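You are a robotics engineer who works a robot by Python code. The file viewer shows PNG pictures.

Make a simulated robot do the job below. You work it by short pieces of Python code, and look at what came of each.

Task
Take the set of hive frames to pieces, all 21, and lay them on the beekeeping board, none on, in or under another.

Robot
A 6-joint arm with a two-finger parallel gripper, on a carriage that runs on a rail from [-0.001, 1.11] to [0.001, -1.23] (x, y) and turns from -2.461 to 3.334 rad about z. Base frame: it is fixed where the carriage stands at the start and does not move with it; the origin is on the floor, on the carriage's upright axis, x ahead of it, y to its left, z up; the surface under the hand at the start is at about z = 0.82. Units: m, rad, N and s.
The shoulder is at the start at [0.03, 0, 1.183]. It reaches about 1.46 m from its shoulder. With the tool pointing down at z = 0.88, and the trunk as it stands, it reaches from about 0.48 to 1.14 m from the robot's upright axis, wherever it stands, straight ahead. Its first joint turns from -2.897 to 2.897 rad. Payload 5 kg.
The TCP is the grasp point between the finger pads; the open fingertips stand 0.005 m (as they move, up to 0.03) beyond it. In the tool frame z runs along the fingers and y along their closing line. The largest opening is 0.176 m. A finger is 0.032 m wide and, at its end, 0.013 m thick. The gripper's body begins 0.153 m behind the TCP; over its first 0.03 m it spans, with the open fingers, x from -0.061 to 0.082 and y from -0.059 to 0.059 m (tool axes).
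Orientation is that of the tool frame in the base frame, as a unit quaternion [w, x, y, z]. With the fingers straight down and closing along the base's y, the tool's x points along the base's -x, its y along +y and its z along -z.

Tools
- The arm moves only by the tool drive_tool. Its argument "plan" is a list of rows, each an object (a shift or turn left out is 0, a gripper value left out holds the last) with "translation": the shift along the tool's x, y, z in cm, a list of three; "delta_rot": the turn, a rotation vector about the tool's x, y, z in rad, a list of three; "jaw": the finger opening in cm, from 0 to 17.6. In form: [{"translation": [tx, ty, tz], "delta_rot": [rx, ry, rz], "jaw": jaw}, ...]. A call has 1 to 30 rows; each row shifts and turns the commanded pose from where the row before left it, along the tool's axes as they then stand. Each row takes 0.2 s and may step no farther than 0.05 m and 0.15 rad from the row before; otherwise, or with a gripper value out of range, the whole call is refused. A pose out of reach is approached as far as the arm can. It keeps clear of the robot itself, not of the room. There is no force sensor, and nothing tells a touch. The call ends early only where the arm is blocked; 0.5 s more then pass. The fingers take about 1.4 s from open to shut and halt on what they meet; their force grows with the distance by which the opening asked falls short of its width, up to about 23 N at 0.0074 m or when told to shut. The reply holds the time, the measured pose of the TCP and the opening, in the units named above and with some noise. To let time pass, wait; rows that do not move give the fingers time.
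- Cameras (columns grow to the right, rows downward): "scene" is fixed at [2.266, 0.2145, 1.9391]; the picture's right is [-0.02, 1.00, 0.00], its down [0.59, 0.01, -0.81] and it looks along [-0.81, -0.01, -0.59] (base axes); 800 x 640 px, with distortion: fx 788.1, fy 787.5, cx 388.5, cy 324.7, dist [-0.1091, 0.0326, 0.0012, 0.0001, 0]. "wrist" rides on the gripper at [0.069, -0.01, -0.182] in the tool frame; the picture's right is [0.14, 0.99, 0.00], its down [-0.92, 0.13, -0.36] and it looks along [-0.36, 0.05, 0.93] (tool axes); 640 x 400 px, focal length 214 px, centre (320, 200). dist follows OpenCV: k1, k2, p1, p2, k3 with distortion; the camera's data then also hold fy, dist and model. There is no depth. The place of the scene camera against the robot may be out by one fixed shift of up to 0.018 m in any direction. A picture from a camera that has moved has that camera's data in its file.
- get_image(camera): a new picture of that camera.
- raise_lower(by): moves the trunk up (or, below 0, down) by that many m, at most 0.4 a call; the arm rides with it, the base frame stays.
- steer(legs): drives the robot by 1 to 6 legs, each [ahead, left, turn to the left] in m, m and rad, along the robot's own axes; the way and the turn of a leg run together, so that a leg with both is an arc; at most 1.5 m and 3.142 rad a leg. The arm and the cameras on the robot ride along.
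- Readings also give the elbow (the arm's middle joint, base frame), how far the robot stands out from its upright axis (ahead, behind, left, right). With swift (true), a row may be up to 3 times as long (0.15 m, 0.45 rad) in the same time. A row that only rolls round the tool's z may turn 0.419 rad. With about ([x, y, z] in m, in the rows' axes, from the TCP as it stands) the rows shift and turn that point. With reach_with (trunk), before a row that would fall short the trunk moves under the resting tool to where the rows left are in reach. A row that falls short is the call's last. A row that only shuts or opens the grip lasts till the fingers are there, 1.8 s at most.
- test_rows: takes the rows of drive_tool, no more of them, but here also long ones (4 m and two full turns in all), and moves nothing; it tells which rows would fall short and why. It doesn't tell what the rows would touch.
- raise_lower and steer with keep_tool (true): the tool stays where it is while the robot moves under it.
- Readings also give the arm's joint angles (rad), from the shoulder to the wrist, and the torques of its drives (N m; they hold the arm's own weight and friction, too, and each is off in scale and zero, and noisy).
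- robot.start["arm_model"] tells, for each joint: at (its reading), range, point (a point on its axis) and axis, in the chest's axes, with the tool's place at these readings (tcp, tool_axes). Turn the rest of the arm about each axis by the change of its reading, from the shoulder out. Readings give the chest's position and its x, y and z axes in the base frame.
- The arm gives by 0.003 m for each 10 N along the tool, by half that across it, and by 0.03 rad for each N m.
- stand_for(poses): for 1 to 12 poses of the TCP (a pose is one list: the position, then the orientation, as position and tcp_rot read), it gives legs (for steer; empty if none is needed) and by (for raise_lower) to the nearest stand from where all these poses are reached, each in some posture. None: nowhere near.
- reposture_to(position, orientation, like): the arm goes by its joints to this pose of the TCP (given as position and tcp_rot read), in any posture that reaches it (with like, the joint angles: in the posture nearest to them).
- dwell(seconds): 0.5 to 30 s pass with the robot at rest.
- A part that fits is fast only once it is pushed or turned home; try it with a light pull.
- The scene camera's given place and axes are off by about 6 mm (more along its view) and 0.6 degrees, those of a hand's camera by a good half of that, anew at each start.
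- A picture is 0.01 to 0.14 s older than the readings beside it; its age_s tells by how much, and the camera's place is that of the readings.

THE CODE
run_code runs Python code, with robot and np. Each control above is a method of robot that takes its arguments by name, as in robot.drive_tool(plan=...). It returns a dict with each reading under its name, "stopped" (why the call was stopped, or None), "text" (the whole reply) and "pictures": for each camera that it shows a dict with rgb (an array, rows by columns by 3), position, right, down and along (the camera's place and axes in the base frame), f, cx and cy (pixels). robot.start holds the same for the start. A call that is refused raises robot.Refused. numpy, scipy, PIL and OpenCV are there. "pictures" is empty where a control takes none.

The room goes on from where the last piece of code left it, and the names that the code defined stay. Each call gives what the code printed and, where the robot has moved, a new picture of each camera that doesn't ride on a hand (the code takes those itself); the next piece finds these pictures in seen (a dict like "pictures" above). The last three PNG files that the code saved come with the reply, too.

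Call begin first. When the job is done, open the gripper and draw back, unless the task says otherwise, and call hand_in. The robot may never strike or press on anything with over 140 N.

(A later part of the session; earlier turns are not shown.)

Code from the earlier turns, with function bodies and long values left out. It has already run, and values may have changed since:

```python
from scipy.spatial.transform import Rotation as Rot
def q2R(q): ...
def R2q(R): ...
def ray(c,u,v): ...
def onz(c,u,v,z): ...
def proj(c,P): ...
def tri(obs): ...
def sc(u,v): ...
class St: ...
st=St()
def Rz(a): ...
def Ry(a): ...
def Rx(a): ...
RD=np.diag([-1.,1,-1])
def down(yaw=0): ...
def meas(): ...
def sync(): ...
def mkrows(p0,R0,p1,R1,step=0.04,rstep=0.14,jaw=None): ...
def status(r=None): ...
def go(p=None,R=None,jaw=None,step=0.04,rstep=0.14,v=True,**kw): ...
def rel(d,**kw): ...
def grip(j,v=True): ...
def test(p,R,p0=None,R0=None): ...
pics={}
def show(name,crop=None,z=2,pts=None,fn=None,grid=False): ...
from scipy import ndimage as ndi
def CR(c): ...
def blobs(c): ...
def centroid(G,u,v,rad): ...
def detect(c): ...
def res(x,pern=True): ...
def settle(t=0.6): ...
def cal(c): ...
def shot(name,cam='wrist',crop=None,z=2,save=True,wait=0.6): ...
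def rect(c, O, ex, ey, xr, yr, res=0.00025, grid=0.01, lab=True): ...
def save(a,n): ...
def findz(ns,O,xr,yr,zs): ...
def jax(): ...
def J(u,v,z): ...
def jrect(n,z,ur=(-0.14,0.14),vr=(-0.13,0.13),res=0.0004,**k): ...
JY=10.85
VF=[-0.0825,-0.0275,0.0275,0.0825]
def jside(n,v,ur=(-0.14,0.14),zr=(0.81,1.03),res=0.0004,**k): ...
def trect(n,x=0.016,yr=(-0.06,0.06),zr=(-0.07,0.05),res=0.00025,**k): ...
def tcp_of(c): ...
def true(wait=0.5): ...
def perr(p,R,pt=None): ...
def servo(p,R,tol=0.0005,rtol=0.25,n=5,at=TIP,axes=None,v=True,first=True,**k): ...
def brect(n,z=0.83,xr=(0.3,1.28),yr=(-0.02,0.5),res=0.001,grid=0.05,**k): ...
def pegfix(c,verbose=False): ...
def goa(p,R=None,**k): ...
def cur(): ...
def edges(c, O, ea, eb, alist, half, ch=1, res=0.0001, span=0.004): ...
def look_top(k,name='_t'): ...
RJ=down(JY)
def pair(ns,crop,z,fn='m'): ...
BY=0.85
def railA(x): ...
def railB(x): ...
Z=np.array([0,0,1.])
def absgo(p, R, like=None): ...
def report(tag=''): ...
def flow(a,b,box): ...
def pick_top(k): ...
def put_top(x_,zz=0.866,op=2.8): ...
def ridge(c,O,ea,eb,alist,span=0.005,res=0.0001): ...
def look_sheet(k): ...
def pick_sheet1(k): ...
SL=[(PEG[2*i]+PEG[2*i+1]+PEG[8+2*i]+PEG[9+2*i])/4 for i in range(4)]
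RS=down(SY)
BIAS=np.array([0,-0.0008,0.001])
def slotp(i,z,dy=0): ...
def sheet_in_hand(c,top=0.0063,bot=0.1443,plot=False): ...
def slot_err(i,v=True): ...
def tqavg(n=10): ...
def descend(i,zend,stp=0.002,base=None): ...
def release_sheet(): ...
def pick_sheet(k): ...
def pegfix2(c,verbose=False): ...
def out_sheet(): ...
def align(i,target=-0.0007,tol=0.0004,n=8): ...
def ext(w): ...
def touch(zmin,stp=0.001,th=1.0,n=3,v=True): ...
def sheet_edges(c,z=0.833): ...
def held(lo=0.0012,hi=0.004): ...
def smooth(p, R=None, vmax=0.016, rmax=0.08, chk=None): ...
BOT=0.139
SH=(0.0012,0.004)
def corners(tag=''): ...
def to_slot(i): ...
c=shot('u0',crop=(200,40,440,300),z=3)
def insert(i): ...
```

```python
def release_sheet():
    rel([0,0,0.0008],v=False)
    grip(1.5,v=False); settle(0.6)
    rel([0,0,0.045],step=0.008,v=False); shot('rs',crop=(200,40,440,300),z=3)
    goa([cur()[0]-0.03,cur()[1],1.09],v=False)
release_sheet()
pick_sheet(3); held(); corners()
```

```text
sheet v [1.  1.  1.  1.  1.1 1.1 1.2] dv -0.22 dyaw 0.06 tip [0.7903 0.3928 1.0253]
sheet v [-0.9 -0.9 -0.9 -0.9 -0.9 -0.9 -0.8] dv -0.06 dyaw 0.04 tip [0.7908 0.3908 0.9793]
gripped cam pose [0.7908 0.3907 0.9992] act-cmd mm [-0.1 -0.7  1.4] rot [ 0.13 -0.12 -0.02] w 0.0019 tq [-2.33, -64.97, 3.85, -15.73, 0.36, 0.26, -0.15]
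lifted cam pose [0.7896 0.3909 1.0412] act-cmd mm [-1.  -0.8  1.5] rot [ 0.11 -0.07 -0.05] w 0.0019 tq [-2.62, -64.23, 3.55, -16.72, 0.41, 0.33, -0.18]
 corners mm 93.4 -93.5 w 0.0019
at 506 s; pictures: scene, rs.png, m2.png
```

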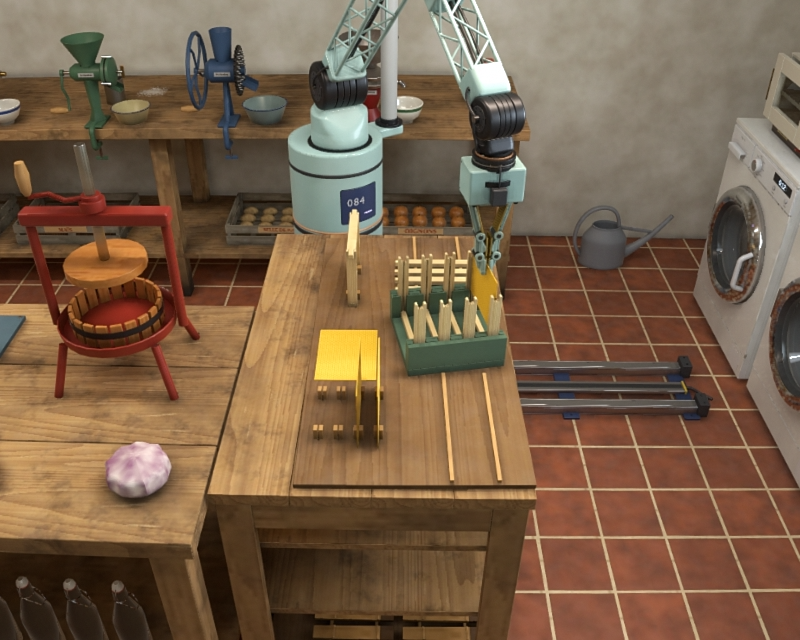

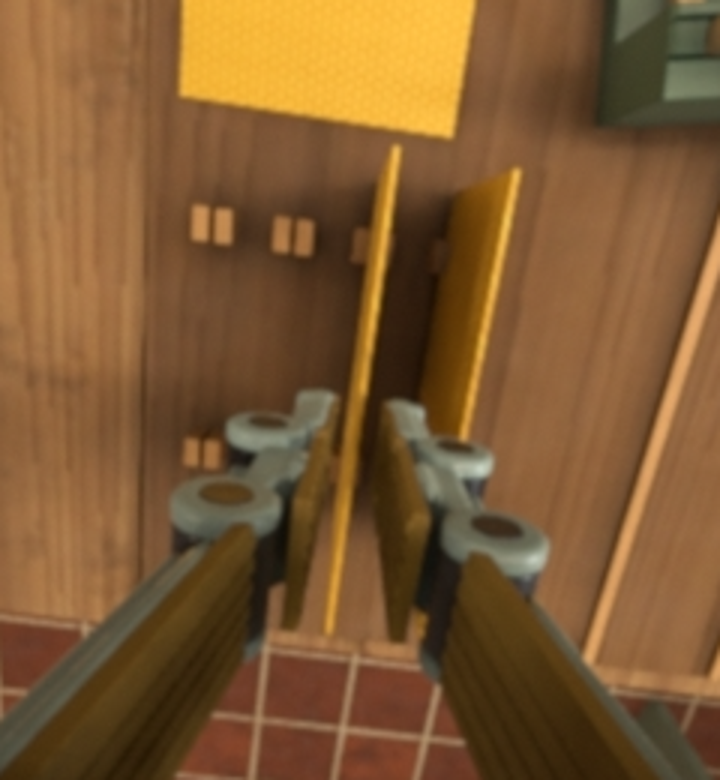

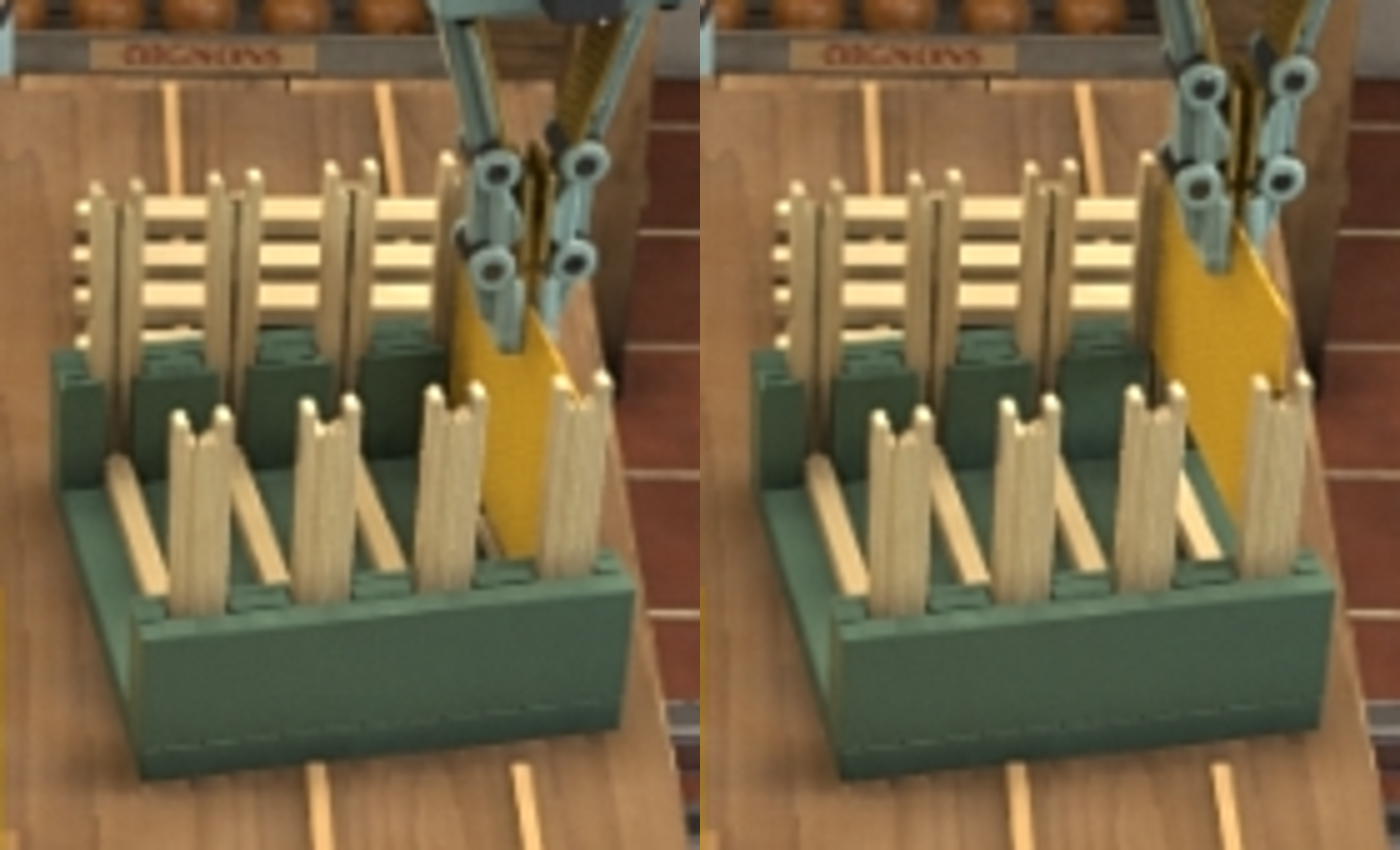

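```python
BOT=0.1385
rel([0,0,0.06],step=0.006,v=False);held()
rel([0,0,0.066],step=0.008,v=False);held();corners('out')
VIS=[0,1]
to_slot(1)
c=shot('u0',crop=(200,40,440,300),z=3); sheet_in_hand(c,top=BOT-0.138,bot=BOT)
print(align(1))
```

```text
out corners mm 93.3 -93.0 w 0.0019
a corners mm 93.3 -93.0 w 0.0019
b corners mm 96.9 -93.0 w 0.0019
c corners mm 88.7 -93.0 w 0.0019
d corners mm 92.5 -93.1 w 0.0019
top ridge [0.2 0.2 0.2 0.2 0.1 0.1] slope deg 0.04 ic 0.16
bottom face edge [(0.085, np.float64(0.8), 44, 27), (0.078, np.float64(-3.9), 32, 26), (0.044, np.float64(-3.9), 26, 27), (0.036, np.float64(-3.9), 27, 26)]
n 2 near/far mm [-0.22 -0.51] bottom z 0.8617 z act-cmd 2.53 dx 0.9 roll -0.0 tq [-2.24, -79.76] -20.18
True
at 530 s; pictures: scene, u0.png
```

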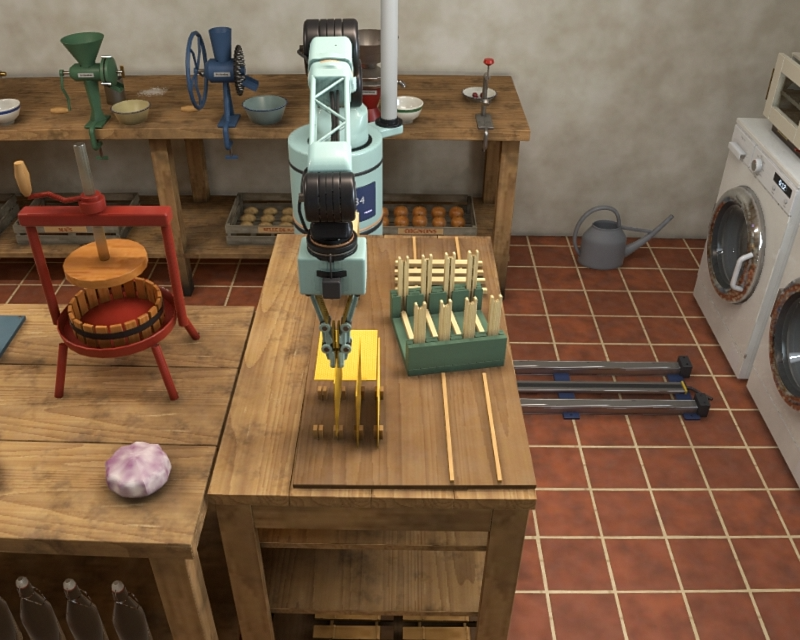

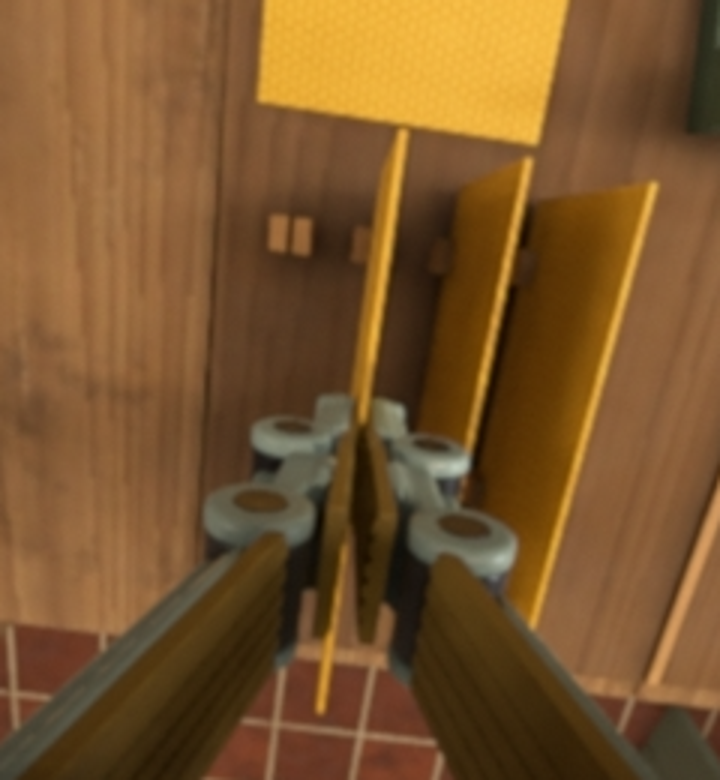

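```python
print(insert(1))
```

```text
n 2 near/far mm [-0.29 -0.66] bottom z 0.859 z act-cmd 1.76 dx 1.2 roll 0.08 tq [-2.48, -79.48] -20.14
n 2 near/far mm [-0.3  -0.53] bottom z 0.8573 z act-cmd 2.08 dx 0.7 roll -0.11 tq [-2.4, -80.09] -19.46
n 2 near/far mm [-0.38 -0.88] bottom z 0.8543 z act-cmd 1.05 dx 0.8 roll 0.05 tq [-2.12, -79.79] -19.84
n 2 near/far mm [-0.41 -0.84] bottom z 0.8522 z act-cmd 1.01 dx 0.3 roll -0.06 tq [-2.7, -79.72] -19.83
n 2 near/far mm [-0.41 -0.68] bottom z 0.8508 z act-cmd 1.65 dx 0.2 roll -0.01 tq [-2.29, -79.85] -19.26
n 2 near/far mm [-0.37 -0.88] bottom z 0.8476 z act-cmd 2.42 dx 1.1 roll 0.04 tq [-2.5, -79.78] -19.74
n 2 near/far mm [-0.36 -0.81] bottom z 0.8436 z act-cmd 2.39 dx 0.4 roll -0.02 tq [-2.39, -79.93] -19.95
n 2 near/far mm [-0.29 -0.59] bottom z 0.8402 z act-cmd 3.01 dx 0.6 roll 0.03 tq [-2.77, -79.82] -19.9
n 2 near/far mm [-0.38 -0.88] bottom z 0.8357 z act-cmd 2.53 dx 0.8 roll 0.04 tq [-2.26, -79.94] -19.38
n 2 near/far mm [-0.33 -0.73] bottom z 0.8343 z act-cmd 2.6 dx 0.8 roll 0.12 tq [-2.42, -80.13] -19.55
n 2 near/far mm [-0.55 -0.98] bottom z 0.8315 z act-cmd 1.3 dx 0.3 roll 0.09 tq [-2.38, -79.87] -19.26
n 2 near/far mm [-0.66 -1.08] bottom z 0.8298 z act-cmd 1.05 dx 0.5 roll -0.04 tq [-2.83, -79.77] -19.96
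n 2 near/far mm [-0.47 -0.89] bottom z 0.8295 z act-cmd 2.28 dx 0.8 roll 0.01 tq [-2.49, -80.11] -19.27
n 2 near/far mm [-0.41 -0.78] bottom z 0.8297 z act-cmd 3.99 dx 0.5 roll 0.02 tq [-2.58, -78.48] -18.72
n 2 near/far mm [-0.41 -0.78] bottom z 0.8297 z act-cmd 5.51 dx 0.5 roll 0.03 tq [-2.69, -75.56] -17.14
contact
True
at 553 s; pictures: scene
```

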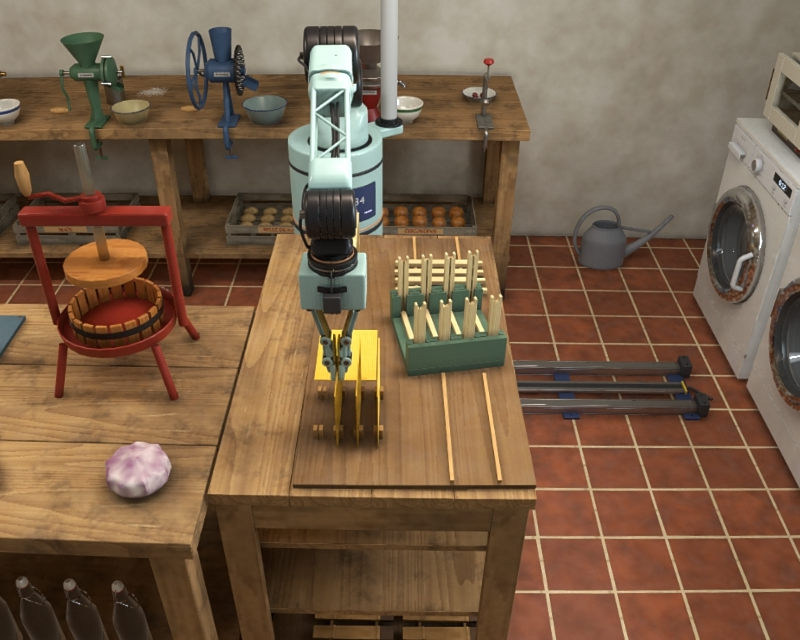

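```python
rel([0,0,0.002],v=False)
release_sheet()
goa(J(0.05,0,1.09),RJ,jaw=12,v=False)
goa(J(0.05,0,1.06),RJ,v=False)
shot('j0',crop=(140,0,500,320),z=3.5)
save(np.concatenate([jrect('j0',z,res=0.0004) for z in (0.862,1.01)],1),'m')
```

```text
at 562 s; pictures: scene, rs.png, j0.png, m.png
```

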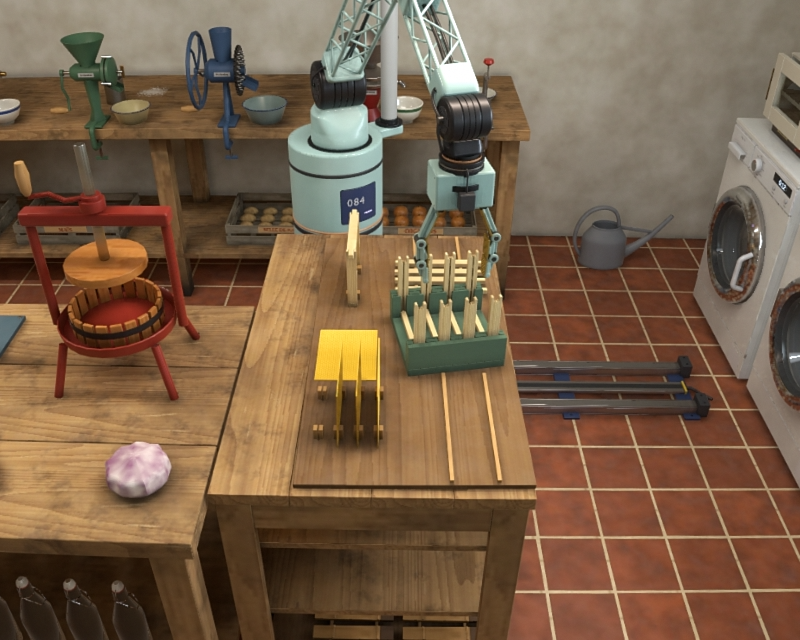

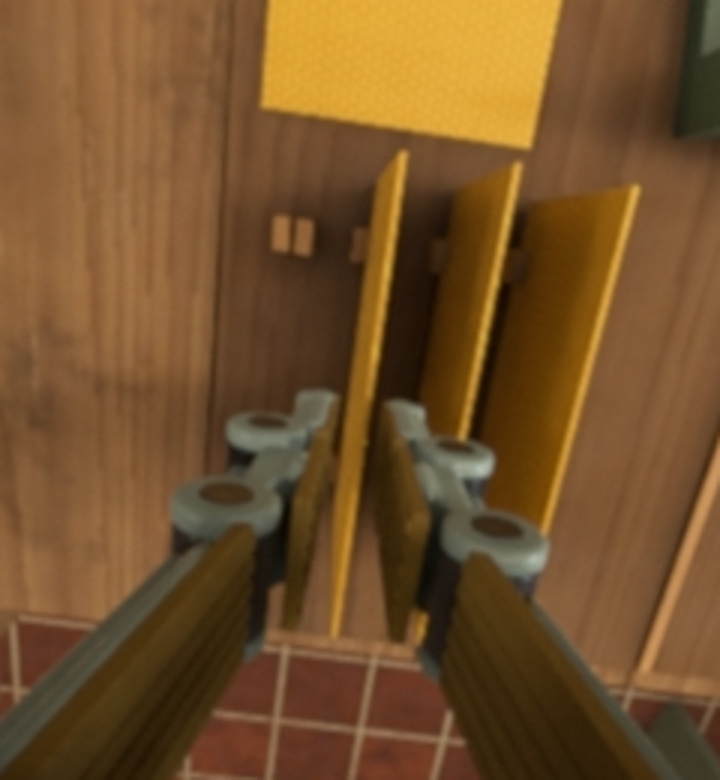

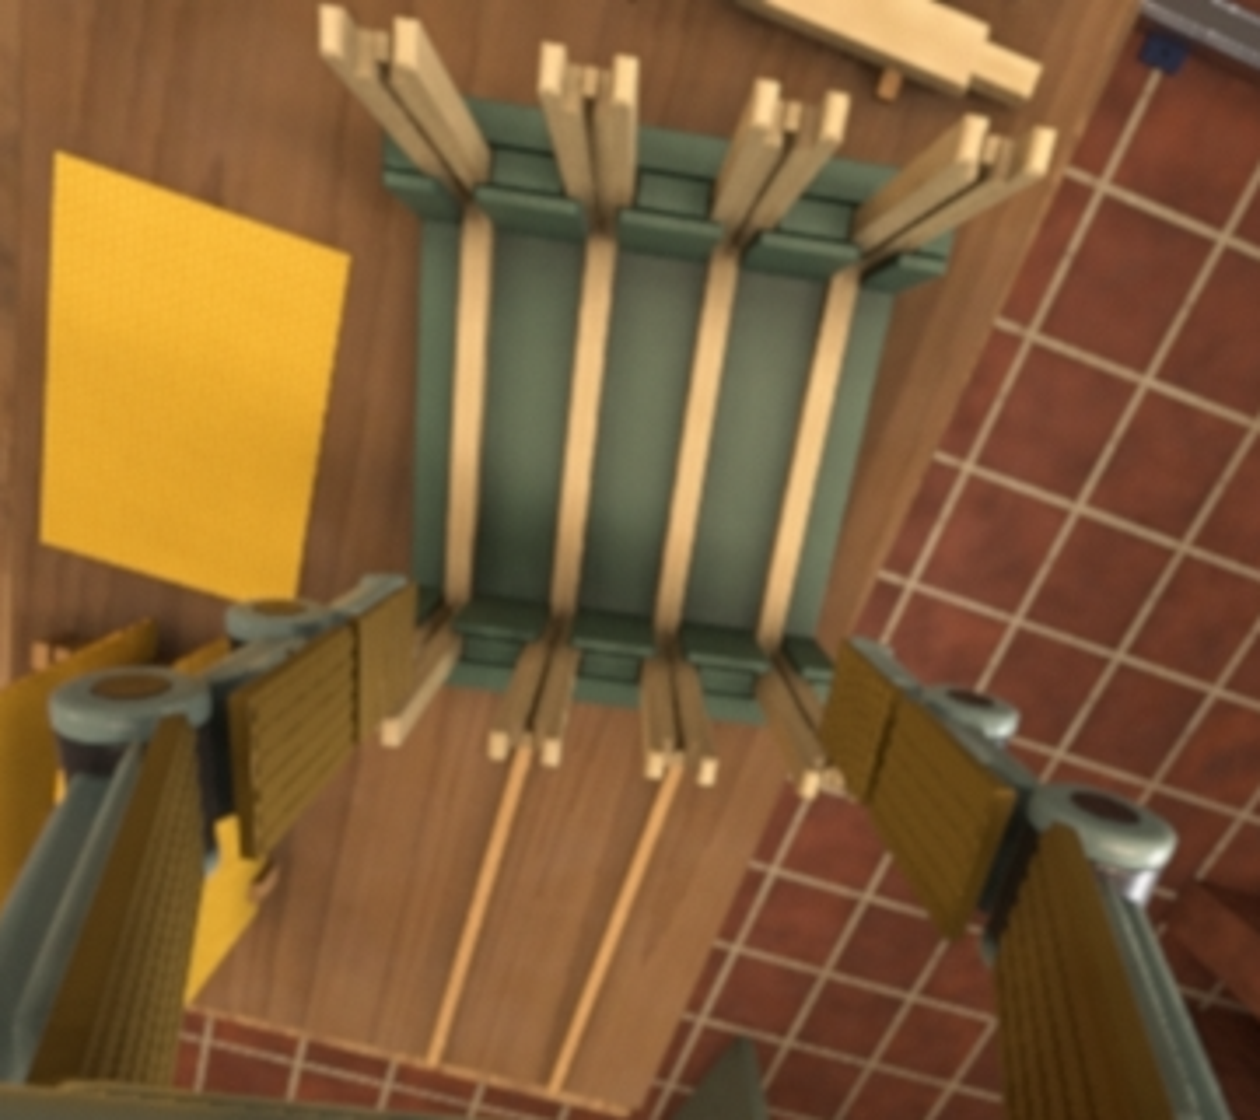

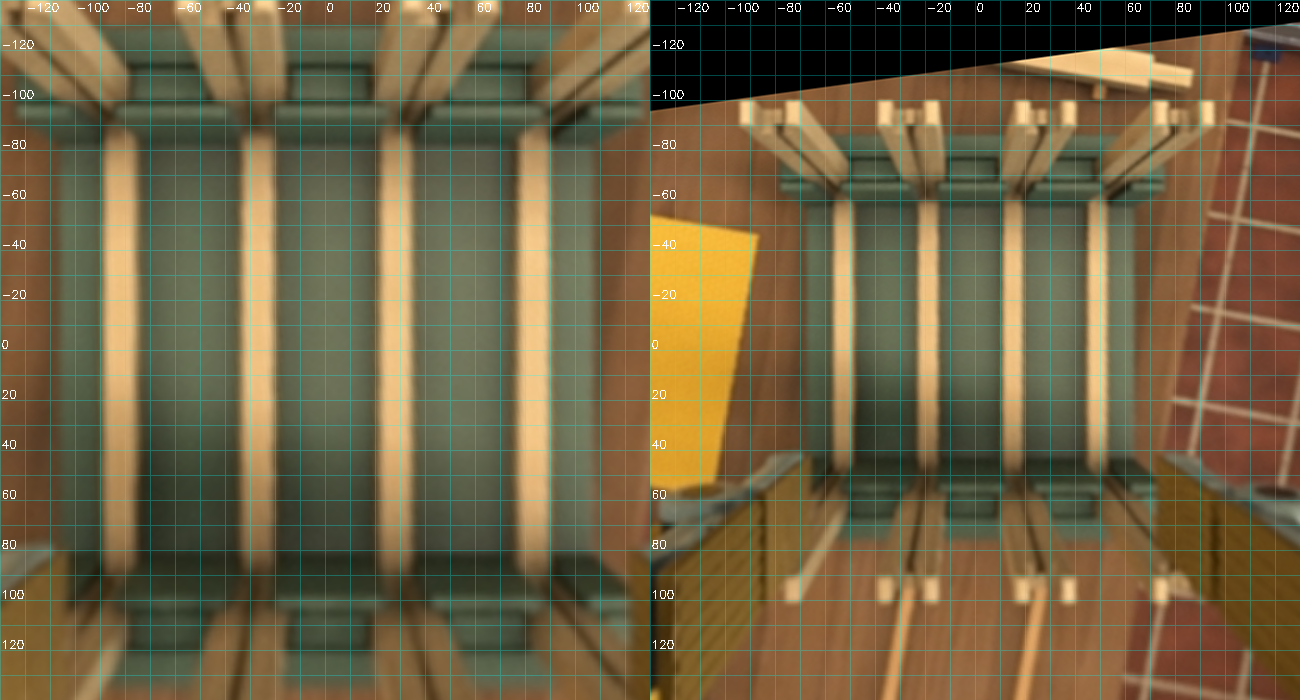

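```python
AM=robot.start['arm_model'];IDX=[0,1,3,4,5,6]
A_at=np.array(AM['at'])[IDX];A_pt=np.array(AM['point'])[IDX];A_ax=np.array(AM['axis'])[IDX];A_ax/=np.linalg.norm(A_ax,axis=1)[:,None];A_rg=np.array(AM['range'])[IDX]
def chest(): return np.array(st.last['chest position']),np.array(st.last['chest axes']).T
def fk(q,ch):
    R=np.eye(3);t=np.zeros(3);ax=[];pt=[]
    for i in range(6):
        ax.append(R@A_ax[i]);pt.append(R@A_pt[i]+t)
        Ri=Rot.from_rotvec(A_ax[i]*(q[i]-A_at[i])).as_matrix()
        t=t+R@(A_pt[i]-Ri@A_pt[i]);R=R@Ri
    p=R@np.array(AM['tcp'])+t;Rt=R@np.array(AM['tool_axes']).T
    cp,cR=ch
    p=cp+cR@p;ax=[cR@a for a in ax];pt=[cp+cR@a for a in pt]
    Jm=np.array([np.r_[np.cross(a,p-b),a] for a,b in zip(ax,pt)]).T
    return p,cR@Rt,Jm,pt
def ik(p,R,q,ch,it=60):
    q=np.array(q,float)
    for _ in range(it):
        pa,Ra,Jm,_p=fk(q,ch);e=np.r_[p-pa,Rot.from_matrix(R@Ra.T).as_rotvec()]
        if np.linalg.norm(e)<1e-5: break
        dq=Jm.T@np.linalg.solve(Jm@Jm.T+1e-5*np.eye(6),e);q+=dq*min(1,0.3/np.abs(dq).max())
    return q,np.linalg.norm(e)
def qnow(): return np.array(st.last['joint angles'])[IDX]
def q7(q): return [float(q[0]),float(q[1]),0.0,float(q[2]),float(q[3]),float(q[4]),float(q[5])]
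print(fk(qnow(),chest())[0],meas()[0],chest())
def simpath(wps,q,ch,v=True):
    q,e=ik(*wps[0],q,ch);Q=[q]
    if v: print(' start',np.round(q,2),round(e,4))
    for (p0,R0),(p1,R1) in zip(wps[:-1],wps[1:]):
        rv=Rot.from_matrix(R0.T@R1).as_rotvec();n=int(max(2,np.linalg.norm(p1-p0)/0.02,np.linalg.norm(rv)/0.08));mx=0;seg=[];em=0
        for s in np.linspace(0,1,n+1)[1:]:
            qn,e=ik(p0+(p1-p0)*s,R0@Rot.from_rotvec(rv*s).as_matrix(),q,ch);mx=max(mx,np.abs(qn-q).max());q=qn;seg.append(q);em=max(em,e)
        seg=np.array(seg);mar=np.minimum(seg-A_rg[:,0],A_rg[:,1]-seg).min(0)
        if v: print(' ->',np.round(q,2),'maxstep',round(mx,2),'min|q5|',round(np.abs(seg[:,4]).min(),2),'margin',round(mar.min(),2),int(mar.argmin()),'err',round(em,4))
    return q
TILT=45
RG=Rz(JY)@Ry(-TILT)@RD; RP=Rz(90+BY)@Ry(90-TILT)@RD
US=0.0948; DU=-0.0232; ZG=0.950
def gpos(s,k,back=0,z=ZG): return J(s*US+DU-back,VF[k],z)
for name,ch in [('y0',chest()),('y.55',(np.array([0,0.55,1.184]),Rz(0)))]:
    for s,k,tg in [(-1,0,railA(0.44)),(-1,3,railA(0.352))] if name=='y0' else [(-1,3,railB(0.975)),(1,0,railB(1.14)),(1,3,railB(0.975))]:
        for q0 in ([0,0.5,2,0,-0.6,0],):
            print(name,s,k)
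            simpath([(gpos(s,k,0.04,1.12),RG),(gpos(s,k,0.04),RG),(gpos(s,k),RG),(gpos(s,k,0,1.13),RG),(tg+1.1*Z,RP),(tg+0.865*Z,RP)],q0,ch)
```

```text
[0.8543 0.3225 1.0626] [0.8528 0.3226 1.0628] (array([0.001 , 0.0008, 1.1832]), array([[ 0.8278, -0.561 ,  0.    ],
       [ 0.561 ,  0.8278,  0.    ],
       [ 0.    ,  0.    ,  1.    ]]))
y0 -1 0
 start [ 0.27  0.31  2.51  0.21 -0.47 -0.09] 0.0
 -> [ 0.27  0.69  2.58  0.12 -0.91  0.02] maxstep 0.06 min|q5| 0.53 margin -0.02 2 err 0.0
 -> [ 0.28  0.69  2.5   0.12 -0.83  0.01] maxstep 0.04 min|q5| 0.83 margin 0.03 2 err 0.0
 -> [ 0.28  0.33  2.43  0.23 -0.4  -0.12] maxstep 0.06 min|q5| 0.4 margin 0.07 2 err 0.0
 -> [-0.31  0.55  2.04  2.65 -1.25 -3.5 ] maxstep 0.62 min|q5| 0.14 margin -0.49 5 err 0.0
 -> [-0.31  0.89  2.06  2.55 -0.93 -3.28] maxstep 0.03 min|q5| 0.93 margin -0.48 5 err 0.0
y0 -1 3
 start [-0.07  0.36  2.41  0.79 -0.48 -0.38] 0.0
 -> [-0.07  0.69  2.47  0.47 -0.8   0.01] maxstep 0.08 min|q5| 0.52 margin 0.09 2 err 0.0
 -> [-0.04  0.7   2.4   0.47 -0.74 -0.03] maxstep 0.04 min|q5| 0.74 margin 0.13 2 err 0.0
 -> [-0.04  0.37  2.33  0.83 -0.42 -0.46] maxstep 0.09 min|q5| 0.42 margin 0.17 2 err 0.0
 -> [-0.42  0.5   2.15  2.72 -1.22 -3.41] maxstep 0.33 min|q5| 0.27 margin -0.41 5 err 0.0
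 -> [-0.42  0.87  2.18  2.61 -0.86 -3.2 ] maxstep 0.04 min|q5| 0.86 margin -0.39 5 err 0.0
y.55 -1 3
 start [ 0.56  0.32  2.5  -1.07 -0.58  0.41] 0.0
 -> [ 0.56  0.69  2.56 -0.68 -0.87 -0.1 ] maxstep 0.09 min|q5| 0.61 margin 0.0 2 err 0.0
 -> [ 0.5   0.69  2.5  -0.66 -0.82 -0.04] maxstep 0.03 min|q5| 0.82 margin 0.03 2 err 0.0
 -> [ 0.5   0.33  2.43 -1.08 -0.53  0.49] maxstep 0.09 min|q5| 0.53 margin 0.07 2 err 0.0
 -> [-0.04  0.88  1.29 -4.02 -1.17  2.03] maxstep 0.33 min|q5| 0.26 margin -1.15 3 err 0.0
 -> [-0.04  1.11  1.32 -4.13 -1.01  2.27] maxstep 0.02 min|q5| 1.01 margin -1.26 3 err 0.0
y.55 1 0
 start [ 0.55  0.56  1.96 -1.54 -0.49  0.97] 0.0
 -> [ 0.55  0.78  2.01 -1.08 -0.57  0.44] maxstep 0.08 min|q5| 0.5 margin 0.55 2 err 0.0
 -> [ 0.51  0.8   1.94 -1.11 -0.53  0.51] maxstep 0.04 min|q5| 0.53 margin 0.59 2 err 0.0
 -> [ 0.51  0.58  1.89 -1.62 -0.47  1.09] maxstep 0.08 min|q5| 0.47 margin 0.62 2 err 0.0
 -> [-0.03  1.28  0.38 -3.93 -1.52  1.64] maxstep 0.21 min|q5| 0.42 margin -1.07 3 err 0.0
 -> [-0.03  1.45  0.48 -3.96 -1.34  1.84] maxstep 0.04 min|q5| 1.34 margin -1.09 3 err 0.0
y.55 1 3
 start [ 0.34  0.46  2.18 -1.07 -0.42  0.64] 0.0
 -> [ 0.34  0.73  2.23 -0.64 -0.63  0.15] maxstep 0.09 min|q5| 0.44 margin 0.33 2 err 0.0
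 -> [ 0.31  0.74  2.16 -0.66 -0.58  0.21] maxstep 0.04 min|q5| 0.58 margin 0.37 2 err 0.0
 -> [ 0.31  0.48  2.1  -1.15 -0.38  0.76] maxstep 0.1 min|q5| 0.38 margin 0.41 2 err 0.0
 -> [-0.04  0.88  1.29 -4.02 -1.17  2.03] maxstep 0.31 min|q5| 0.27 margin -1.15 3 err 0.0
 -> [-0.04  1.11  1.32 -4.13 -1.01  2.27] maxstep 0.02 min|q5| 1.01 margin -1.26 3 err 0.0
at 562 s; pictures: none, as the robot has not moved
```

```python
ROLL=np.diag([-1.,-1,1])
def RGs(s):  # s=-1 near bar (tool points back), s=+1 far bar (tool points out); camera on top
    return Rz(JY)@Ry(45)@RD if s<0 else Rz(JY)@Ry(-45)@RD@ROLL
def RMs(s): return Rz(JY)@RD if s<0 else Rz(JY)@RD@ROLL
RP=Rz(-90+BY)@Ry(-45)@RD   # points to -y and down, camera underneath
def gpos(s,k,back=0,z=ZG): return J(s*(US+DU-back),VF[k],z)
print(RP[:,2],RP[:,0],[ (RP@RGs(s).T@Z).round(2) for s in (-1,1)],[ (RP@RGs(s).T@(s*jax()[0])).round(2) for s in (-1,1)])
def plan(s,k,tg):
    return [(gpos(s,k,0.03,1.08),RGs(s)),(gpos(s,k,0.03),RGs(s)),(gpos(s,k),RGs(s)),(gpos(s,k,0,1.12),RGs(s)),(gpos(s,k,0,1.15),RMs(s)),(tg+1.1*Z,RP),(tg+0.865*Z,RP)]
for s,k,tg,ch,q0 in [(-1,0,railA(0.44),chest(),[0.3,0.8,1.3,0,1.8,0]),(-1,2,railA(0.352),chest(),[0.3,0.8,1.3,0,1.8,0]),
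   (-1,3,railB(1.145),(np.array([0,0.6,1.184]),Rz(0)),[0.3,0.8,1.3,0,1.8,0]),(1,0,railB(1.1),(np.array([0,0.6,1.184]),Rz(0)),[0.5,0.6,2,1.7,0.5,0.9]),(1,3,railB(0.975),(np.array([0,0.6,1.184]),Rz(0)),[0.5,0.6,2,2,0.5,0.6])]:
    print(s,k);simpath(plan(s,k,tg),q0,ch)
```

```text
[ 0.0105 -0.707  -0.7071] [-0.0105  0.707  -0.7071] [array([-0.01,  1.  , -0.  ]), array([-0.01,  1.  , -0.  ])] [array([ 0., -0., -1.]), array([ 0., -0., -1.])]
-1 0
 start [0.35 1.02 1.02 0.04 1.89 0.05] 0.0
 -> [0.35 1.13 1.06 0.04 1.74 0.05] maxstep 0.03 min|q5| 1.74 margin 0.15 4 err 0.0
 -> [0.35 1.08 1.18 0.04 1.67 0.05] maxstep 0.06 min|q5| 1.67 margin 0.3 4 err 0.0
 -> [0.35 0.93 1.12 0.04 1.87 0.05] maxstep 0.03 min|q5| 1.69 margin 0.13 4 err 0.0
 -> [ 0.33  0.5   1.72 -0.    0.92  0.08] maxstep 0.11 min|q5| 0.92 margin 0.23 4 err 0.0
 -> [-0.31  0.55  2.04 -0.49  1.25  2.79] maxstep 0.15 min|q5| 0.76 margin 0.22 5 err 0.0
 -> [-0.31  0.89  2.06 -0.59  0.93  3.  ] maxstep 0.03 min|q5| 0.93 margin 0.0 5 err 0.0
-1 2
 start [0.24 1.04 0.96 0.12 1.91 0.16] 0.0
 -> [0.24 1.15 1.   0.12 1.77 0.14] maxstep 0.03 min|q5| 1.77 margin 0.12 4 err 0.0
 -> [0.24 1.1  1.13 0.12 1.69 0.13] maxstep 0.06 min|q5| 1.69 margin 0.28 4 err 0.0
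 -> [0.24 0.96 1.07 0.13 1.89 0.16] maxstep 0.03 min|q5| 1.71 margin 0.11 4 err 0.0
 -> [ 0.19  0.52  1.68 -0.    0.94  0.22] maxstep 0.11 min|q5| 0.94 margin 0.21 4 err 0.0
 -> [-0.42  0.5   2.15 -0.42  1.22  2.87] maxstep 0.15 min|q5| 0.79 margin 0.13 5 err 0.0
 -> [-0.42  0.87  2.18 -0.53  0.86  3.08] maxstep 0.04 min|q5| 0.86 margin -0.08 5 err 0.0
-1 3
 start [ 0.18  0.93  1.22 -0.26  1.74 -0.31] 0.0
 -> [ 0.18  1.05  1.25 -0.26  1.59 -0.27] maxstep 0.03 min|q5| 1.59 margin 0.3 4 err 0.0
 -> [ 0.19  1.02  1.35 -0.27  1.53 -0.26] maxstep 0.05 min|q5| 1.53 margin 0.45 4 err 0.0
 -> [ 0.19  0.86  1.29 -0.27  1.73 -0.32] maxstep 0.03 min|q5| 1.55 margin 0.27 4 err 0.0
 -> [ 0.31  0.46  1.79 -0.    0.89 -0.5 ] maxstep 0.1 min|q5| 0.89 margin 0.36 4 err 0.0
 -> [ 0.01  1.32  0.28 -0.79  1.53  1.57] maxstep 0.34 min|q5| 0.72 margin 0.25 2 err 0.0
 -> [ 0.01  1.47  0.42 -0.82  1.33  1.78] maxstep 0.07 min|q5| 1.33 margin 0.31 2 err 0.0
1 0
 start [0.6  0.64 1.9  1.6  0.52 0.92] 0.0
 -> [0.6  0.81 1.93 1.92 0.56 0.55] maxstep 0.07 min|q5| 0.53 margin 0.63 2 err 0.0
 -> [0.57 0.82 1.88 1.9  0.54 0.6 ] maxstep 0.03 min|q5| 0.54 margin 0.66 2 err 0.0
 -> [0.57 0.62 1.83 1.45 0.51 1.12] maxstep 0.07 min|q5| 0.51 margin 0.69 2 err 0.0
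 -> [ 0.39  0.76  1.2  -0.    1.18  2.56] maxstep 0.28 min|q5| 0.49 margin 0.44 5 err 0.0
 -> [ 0.01  1.12  0.75 -0.81  1.34  1.76] maxstep 0.05 min|q5| 1.21 margin 0.47 5 err 0.0
 -> [ 0.01  1.32  0.79 -0.87  1.18  1.96] maxstep 0.02 min|q5| 1.18 margin 0.68 4 err 0.0
1 3
 start [0.41 0.54 2.14 2.07 0.47 0.58] 0.0
 -> [0.41 0.74 2.18 2.37 0.61 0.22] maxstep 0.08 min|q5| 0.49 margin 0.39 2 err 0.0
 -> [0.38 0.75 2.12 2.36 0.57 0.27] maxstep 0.03 min|q5| 0.57 margin 0.42 2 err 0.0
 -> [0.38 0.51 2.07 1.89 0.41 0.8 ] maxstep 0.09 min|q5| 0.41 margin 0.45 2 err 0.0
 -> [ 0.23  0.64  1.46 -0.    1.05  2.72] maxstep 0.44 min|q5| 0.33 margin 0.28 5 err 0.0
 -> [ 0.02  0.88  1.3  -0.89  1.14  2.  ] maxstep 0.05 min|q5| 1.08 margin 0.31 5 err 0.0
 -> [ 0.02  1.11  1.32 -1.01  0.98  2.25] maxstep 0.02 min|q5| 0.98 margin 0.75 5 err 0.0
at 562 s; pictures: none, as the robot has not moved
```

```python
goa(J(-0.02,0,1.12),RJ,jaw=3.6,v=False)
def slide(y,heading=None):
    x_,y_,h=st.last['robot x, y, heading'];d=y-y_
    p_=cur().copy();R_=st.R.copy()
    r=robot.steer(legs=[[float(d*np.sin(h)),float(d*np.cos(h)),0.0]],keep_tool=True);st.last=r;print(r['stopped'],r['robot x, y, heading'],r['position'])
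    if heading is not None:
        r=robot.steer(legs=[[0,0,float(heading-r['robot x, y, heading'][2])]],keep_tool=True);st.last=r;print(r['stopped'],r['robot x, y, heading'],r['position'])
    absgo(p_,R_)
BIAS=np.array([0,-0.0003,0.0005])
slide(0.2)
ZG=0.958
def gpos(s,k,back=0,dz=0,dv=0): return J(s*(US+DU),VF[k]+dv,ZG+dz)-back*RGs(s)[:,2]
def plan(s,k,tg):
    return [(gpos(s,k,0.06,0.08),RGs(s)),(gpos(s,k,0.06),RGs(s)),(gpos(s,k),RGs(s)),(gpos(s,k,0,0.17),RGs(s)),(gpos(s,k,0,0.2),RMs(s)),(tg+1.1*Z,RP),(tg+0.865*Z,RP)]
for k,x_ in [(0,0.441),(2,0.349)]:
    simpath(plan(-1,k,railA(x_)+[0,0.028,0]),[0.5,0.9,1.2,0,1.8,0],chest())
report()
```

```text
None [-0.0008, 0.1961, 0.596] [0.7851, 0.3064, 1.1219]
t 568.5 pos [0.7872 0.3076 1.119 ] err mm [ 0.9  0.1 -0. ] rot err [-0.11 -0.01  0.06] w 0.0356 q [0.471, 0.545, 0.0, 1.709, -0.002, 0.89, -0.065] stop None
 start [ 0.54  0.99  1.09 -0.1   1.85 -0.12] 0.0
 -> [ 0.54  1.06  1.12 -0.1   1.75 -0.11] maxstep 0.03 min|q5| 1.75 margin 0.18 4 err 0.0
 -> [ 0.54  1.03  1.28 -0.1   1.61 -0.1 ] maxstep 0.08 min|q5| 1.61 margin 0.33 4 err 0.0
 -> [ 0.54  0.88  1.22 -0.1   1.82 -0.12] maxstep 0.03 min|q5| 1.63 margin 0.18 4 err 0.0
 -> [ 0.59  0.46  1.78 -0.    0.91 -0.18] maxstep 0.11 min|q5| 0.91 margin 0.28 4 err 0.0
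 -> [-0.12  0.44  2.29 -0.66  1.08  2.79] maxstep 0.17 min|q5| 0.64 margin 0.21 5 err 0.0
 -> [-0.12  0.86  2.33 -0.91  0.76  3.19] maxstep 0.04 min|q5| 0.76 margin -0.19 5 err 0.0
 start [ 0.43  0.97  1.12 -0.02  1.83 -0.02] 0.0
 -> [ 0.43  1.04  1.15 -0.02  1.74 -0.02] maxstep 0.03 min|q5| 1.74 margin 0.2 4 err 0.0
 -> [ 0.43  1.02  1.31 -0.02  1.6  -0.02] maxstep 0.08 min|q5| 1.6 margin 0.34 4 err 0.0
 -> [ 0.43  0.87  1.25 -0.02  1.81 -0.02] maxstep 0.03 min|q5| 1.62 margin 0.2 4 err 0.0
 -> [ 0.44  0.44  1.8  -0.    0.89 -0.03] maxstep 0.11 min|q5| 0.89 margin 0.29 4 err 0.0
 -> [-0.24  0.39  2.43 -0.59  1.04  2.89] maxstep 0.17 min|q5| 0.66 margin 0.11 5 err 0.0
 -> [-0.24  0.86  2.47 -0.91  0.66  3.35] maxstep 0.05 min|q5| 0.66 margin -0.35 5 err 0.0
 cam pose [0.7877 0.306  1.1173] act-cmd mm [ 1.2 -0.8 -0.9] rot [-0.16  0.15 -0.01] w 0.0356 tq [-2.51, -56.2, 3.58, -16.84, 0.36, 0.22, -0.11]
at 569 s; pictures: scene
```

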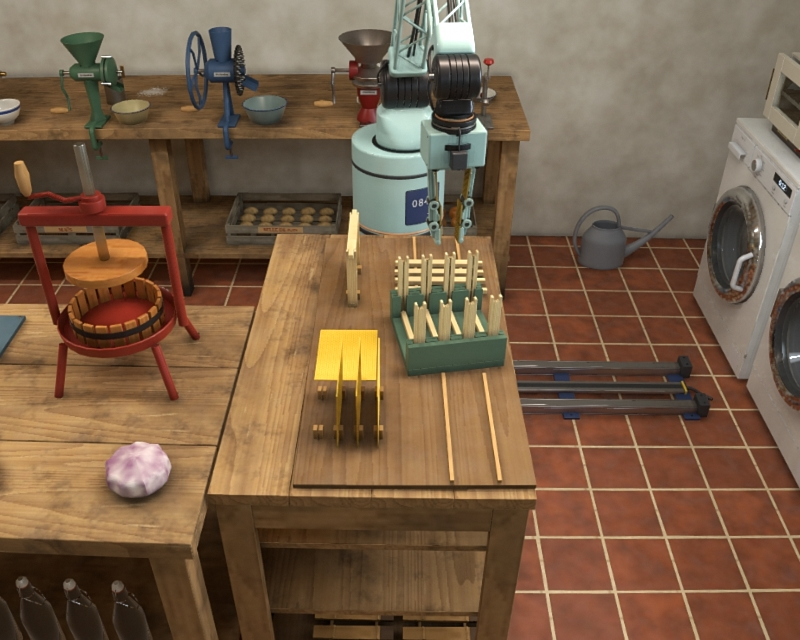

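```python
for y_ in (0.0,-0.1,-0.15,-0.2):
  for z_ in (1.184,1.08):
    ch=(np.array([0,y_,z_]),Rz(np.degrees(0.75)));o=[]
    for x_ in (0.441,0.349):
        q,e=ik(railA(x_)+[0,0.028,0.865],RP,[-0.3,0.85,2.1,-0.6,0.9,2.9],ch);o.append((np.round(q,2).tolist(),round(e,4)))
    for k in (2,):
        q,e=ik(gpos(-1,k,0.06,0.08),RGs(-1),[0.3,1,1,0,1.8,0],ch);o.append((np.round(q,2).tolist(),round(e,4)))
    print(y_,z_,o)
```

```text
0.0 1.184 [([-0.17, 0.91, 2.01, -0.56, 0.97, 2.97], np.float64(0.0)), ([-0.29, 0.88, 2.13, -0.49, 0.9, 3.06], np.float64(0.0)), ([0.4, 1.07, 0.89, 0.12, 1.95, 0.16], np.float64(0.0))]
0.0 1.08 [([-0.17, 0.75, 2.02, -0.51, 1.09, 2.89], np.float64(0.0)), ([-0.29, 0.72, 2.14, -0.44, 1.03, 2.97], np.float64(0.0)), ([0.4, 1.02, 0.79, 0.13, 2.11, 0.18], np.float64(0.0))]
-0.1 1.184 [([-0.25, 0.96, 1.81, -0.45, 1.11, 2.92], np.float64(0.0)), ([-0.36, 0.93, 1.93, -0.39, 1.05, 2.99], np.float64(0.0)), ([0.32, 1.17, 0.66, 0.2, 2.07, 0.27], np.float64(0.0))]
-0.1 1.08 [([-0.25, 0.82, 1.82, -0.43, 1.23, 2.86], np.float64(0.0)), ([-0.36, 0.78, 1.94, -0.36, 1.17, 2.93], np.float64(0.0)), ([0.32, 1.14, 0.51, 0.22, 2.25, 0.32], np.float64(0.0))]
-0.15 1.184 [([-0.28, 0.99, 1.7, -0.41, 1.19, 2.89], np.float64(0.0)), ([-0.39, 0.95, 1.82, -0.35, 1.13, 2.97], np.float64(0.0)), ([0.27, 1.26, 0.46, 0.25, 2.17, 0.35], np.float64(0.0))]
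-0.15 1.08 [([-0.28, 0.86, 1.71, -0.4, 1.3, 2.84], np.float64(0.0)), ([-0.39, 0.82, 1.83, -0.33, 1.25, 2.92], np.float64(0.0)), ([0.27, 1.4, -0.09, 0.35, 2.57, 0.5], np.float64(0.0078))]
-0.2 1.184 [([-0.31, 1.02, 1.59, -0.38, 1.27, 2.87], np.float64(0.0)), ([-0.41, 0.99, 1.7, -0.32, 1.21, 2.95], np.float64(0.0)), ([0.23, 1.29, 0.4, 0.27, 2.2, 0.39], np.float64(0.0162))]
-0.2 1.08 [([-0.31, 0.9, 1.6, -0.37, 1.37, 2.83], np.float64(0.0)), ([-0.41, 0.86, 1.71, -0.3, 1.32, 2.91], np.float64(0.0)), ([0.23, 1.2, 0.4, 0.26, 2.29, 0.4], np.float64(0.0406))]
at 569 s; pictures: none, as the robot has not moved
```

```python
YB=0.012  # bars' centre a little to the left on the far rails
chB=(np.array([0,0.6,1.184]),Rz(0))
for s,k,x_,q0 in [(-1,0,1.14,[0.3,0.8,1.3,0,1.8,0]),(-1,3,1.008,[0.3,0.8,1.3,0,1.8,0]),(1,3,0.965,[0.5,0.6,2,2,0.5,0.6])]:
    print(s,k);simpath(plan(s,k,railB(x_)+[0,0.028+YB,0]),q0,chB)
RG2=Rz(JY)@Ry(-45)@RD; RP2=Rz(90+BY)@Ry(45)@RD
def plan2(k,tg):
    return [(gpos(1,k,0,0.2),RJ),(gpos(1,k,0.06,0.08),RG2),(gpos(1,k,0.06),RG2),(gpos(1,k),RG2),(gpos(1,k,0,0.17),RG2),(gpos(1,k,0,0.2),RJ),(tg+1.1*Z,RP2),(tg+0.865*Z,RP2)]
for k,x_ in [(2,0.441),(0,0.349)]:
    print(k);simpath(plan2(k,railA(x_)+[0,0.028,0]),[0.2,0.7,1.3,0,1.1,0.2],(np.array([0,-0.25,1.184]),Rz(np.degrees(0.9))))
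```

```text
-1 0
 start [ 0.32  1.08  0.87 -0.37  1.88 -0.5 ] 0.0
 -> [ 0.32  1.14  0.91 -0.36  1.79 -0.46] maxstep 0.02 min|q5| 1.79 margin 0.15 4 err 0.0
 -> [ 0.34  1.11  1.08 -0.37  1.65 -0.43] maxstep 0.09 min|q5| 1.65 margin 0.29 4 err 0.0
 -> [ 0.34  0.97  1.01 -0.38  1.85 -0.5 ] maxstep 0.03 min|q5| 1.67 margin 0.16 4 err 0.0
 -> [ 0.49  0.58  1.55 -0.    1.01 -0.68] maxstep 0.09 min|q5| 1.01 margin 0.25 4 err 0.0
 -> [-0.02  1.27  0.38 -0.79  1.52  1.64] maxstep 0.26 min|q5| 0.75 margin 0.35 2 err 0.0
 -> [-0.02  1.44  0.48 -0.82  1.33  1.83] maxstep 0.04 min|q5| 1.33 margin 0.39 2 err 0.0
-1 3
 start [ 0.17  0.95  1.18 -0.26  1.76 -0.31] 0.0
 -> [ 0.17  1.02  1.2  -0.26  1.67 -0.29] maxstep 0.02 min|q5| 1.67 margin 0.27 4 err 0.0
 -> [ 0.19  1.01  1.35 -0.27  1.54 -0.27] maxstep 0.07 min|q5| 1.54 margin 0.41 4 err 0.0
 -> [ 0.19  0.85  1.29 -0.27  1.74 -0.32] maxstep 0.03 min|q5| 1.56 margin 0.26 4 err 0.0
 -> [ 0.31  0.46  1.78 -0.    0.9  -0.5 ] maxstep 0.1 min|q5| 0.9 margin 0.35 4 err 0.0
 -> [-0.03  0.93  1.18 -0.86  1.21  1.97] maxstep 0.14 min|q5| 0.67 margin 0.78 2 err 0.0
 -> [-0.03  1.16  1.21 -0.95  1.05  2.2 ] maxstep 0.02 min|q5| 1.05 margin 0.8 5 err 0.0
1 3
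 start [0.42 0.53 2.17 2.07 0.48 0.56] 0.0
 -> [0.42 0.65 2.19 2.29 0.56 0.32] maxstep 0.07 min|q5| 0.5 margin 0.37 2 err 0.0
 -> [0.38 0.74 2.12 2.35 0.56 0.28] maxstep 0.04 min|q5| 0.56 margin 0.41 2 err 0.0
 -> [0.38 0.5  2.06 1.86 0.41 0.84] maxstep 0.09 min|q5| 0.41 margin 0.45 2 err 0.0
 -> [ 0.23  0.63  1.45 -0.    1.06  2.72] maxstep 0.43 min|q5| 0.34 margin 0.28 5 err 0.0
 -> [-0.03  0.86  1.33 -0.88  1.15  2.04] maxstep 0.05 min|q5| 1.09 margin 0.31 5 err 0.0
 -> [-0.03  1.1   1.36 -1.    1.    2.29] maxstep 0.02 min|q5| 1.0 margin 0.71 5 err 0.0
2
 start [ 0.3   0.96  0.77 -0.    1.41  0.41] 0.0
 -> [ 0.16  0.7   1.77 -1.64  0.38  2.05] maxstep 0.44 min|q5| 0.35 margin 0.78 4 err 0.0
 -> [ 0.16  0.79  1.79 -1.92  0.4   2.35] maxstep 0.08 min|q5| 0.38 margin 0.65 5 err 0.0
 -> [ 0.19  0.88  1.7  -1.94  0.39  2.35] maxstep 0.05 min|q5| 0.39 margin 0.65 5 err 0.0
 -> [ 0.19  0.69  1.65 -1.33  0.37  1.7 ] maxstep 0.09 min|q5| 0.36 margin 0.72 5 err 0.0
 -> [ 0.3   0.96  0.77 -0.    1.41  0.41] maxstep 0.38 min|q5| 0.39 margin 0.59 4 err 0.0
 -> [-0.19  0.82  1.43 -0.35  1.61 -0.38] maxstep 0.05 min|q5| 1.43 margin 0.4 4 err 0.0
 -> [-0.19  1.07  1.46 -0.35  1.35 -0.29] maxstep 0.03 min|q5| 1.35 margin 0.43 4 err 0.0
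0
 start [ 0.41  0.87  0.96 -0.    1.31  0.3 ] 0.0
 -> [ 0.29  0.64  1.89 -1.99  0.32  2.31] maxstep 0.6 min|q5| 0.26 margin 0.67 2 err 0.0
 -> [ 0.29  0.74  1.92 -2.28  0.39  2.62] maxstep 0.09 min|q5| 0.33 margin 0.38 5 err 0.0
 -> [ 0.32  0.83  1.82 -2.31  0.38  2.63] maxstep 0.05 min|q5| 0.38 margin 0.37 5 err 0.0
 -> [ 0.32  0.63  1.77 -1.6   0.28  1.89] maxstep 0.12 min|q5| 0.28 margin 0.43 5 err 0.0
 -> [ 0.41  0.87  0.96 -0.    1.31  0.3 ] maxstep 0.54 min|q5| 0.28 margin 0.7 4 err 0.0
 -> [-0.28  0.76  1.55 -0.28  1.57 -0.29] maxstep 0.03 min|q5| 1.32 margin 0.44 4 err 0.0
 -> [-0.28  1.03  1.58 -0.29  1.29 -0.21] maxstep 0.03 min|q5| 1.29 margin 0.47 4 err 0.0
at 569 s; pictures: none, as the robot has not moved
```

```python
slide(0.6)
def jmove(p,R=None,vmax=0.022,qmax=0.09,chk=None,jaw=None):
    p=np.array(p,float)-BIAS; R=st.R if R is None else R
    p0,R0=st.p.copy(),st.R.copy();rv=Rot.from_matrix(R0.T@R).as_rotvec();d=p-p0;ch=chest()
    N=int(max(8,np.linalg.norm(d)/0.01,np.linalg.norm(rv)/0.03));ss=np.linspace(0,1,N+1)
    q,_=ik(p0,R0,qnow(),ch);cost=[0]
    for s in ss[1:]:
        qn,e=ik(p0+d*s,R0@Rot.from_rotvec(rv*s).as_matrix(),q,ch)
        assert e<1e-3 and np.minimum(qn-A_rg[:,0],A_rg[:,1]-qn).min()>0.02,('model: out of range',s,qn,e)
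        cost.append(cost[-1]+max(np.abs(qn-q).max()/qmax,np.linalg.norm(d)/N/vmax,np.linalg.norm(rv)/N/0.09));q=qn
    T=cost[-1]
    # trapezoid profile in cost space
    n=int(np.ceil(T))+3; v=np.minimum(np.minimum(np.arange(1,n+1),np.arange(n,0,-1)),3).astype(float); cs=np.r_[0,np.cumsum(v)]/v.sum()*T
    s=np.interp(cs,cost,ss);rows=[]
    for a,b in zip(s[:-1],s[1:]):
        Ra=R0@Rot.from_rotvec(rv*a).as_matrix()
        row={'translation':[float(x) for x in Ra.T@d*(b-a)*100],'delta_rot':[float(x) for x in rv*(b-a)]}
        if jaw is not None: row['jaw']=float(jaw)
        rows.append(row)
    for i in range(0,n,30):
        r=robot.drive_tool(plan=rows[i:i+30]); st.last=r
        if r['stopped'] or 'out of reach' in r['text']:
            print(r['text']); sync(); raise RuntimeError('stopped')
    st.p,st.R=p,R
    if np.linalg.norm(meas()[0]-p)>0.01: print(r['text']); raise RuntimeError('far off')
    if chk: held(*chk)
def look_side(s,k,z=1.0105,name='_t'):
    c=shot(name,save=False);eu,ev=jax();pa,Ra=tcp_of(c)
    O=J(s*US,VF[k],z)
    im=rect(c,O,ev,eu,(-0.02,0.02),(-0.012,0.012),0.0001,grid=0)
    g=im[:,:,1].astype(float);m=g>(g.max()*0.86)
    cs=[]
    for sl_ in (slice(40,190),slice(210,360)):
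        sub=g[:,sl_];yy,xx=np.nonzero(sub>sub.max()*0.88);cs.append((-0.02+(xx.mean()+sl_.start)*1e-4,-0.012+yy.mean()*1e-4))
    cs=np.array(cs);dvb,dub=cs.mean(0)
    tipc=pa+Ra@[0,0,0.02]
    dv=(O+dvb*ev-tipc)@ev
    print('prongs (v,u) mm',np.round(cs*1000,1).tolist(),'dv',round(dv*1000,2),'tcp-bar u',round(s*((pa-O)@eu-dub)*1000,1),'z',round(pa[2],4))
    pics['_ls']={'rgb':rect(c,O,ev,eu,(-0.03,0.03),(-0.02,0.02),0.0001,grid=0.005)}
    return dv,dub
s,k=-1,0
jmove(gpos(s,k,0.06,0.10),RGs(s))
jmove(gpos(s,k,0.05),RGs(s))
look_side(s,k);show('_t',crop=(170,0,470,300),z=3.5);save(pics['_ls']['rgb'],'m');status()
```

```text
None [-0.0013, 0.5999, 0.592] [0.7861, 0.3084, 1.1197]
t 578.1 pos [0.7871 0.3074 1.119 ] err mm [ 0.8 -0.1 -0. ] rot err [-0.11 -0.01  0.17] w 0.0356 q [0.981, 0.618, 0.0, 1.567, -0.003, 0.958, -0.574] stop None
prongs (v,u) mm [[-8.4, -0.6], [9.9, -0.5]] dv 0.97 tcp-bar u -60.0 z 0.9923
t 584.0 pos [0.785  0.2234 0.9926] err mm [-0.9  0.4 -0.3] rot err [-0.1  -0.02 -0.  ] w 0.0356 q [0.935, 1.159, 0.0, 0.885, -0.374, 1.796, -0.476] stop None
at 584 s; pictures: scene, _t.png, m.png
```

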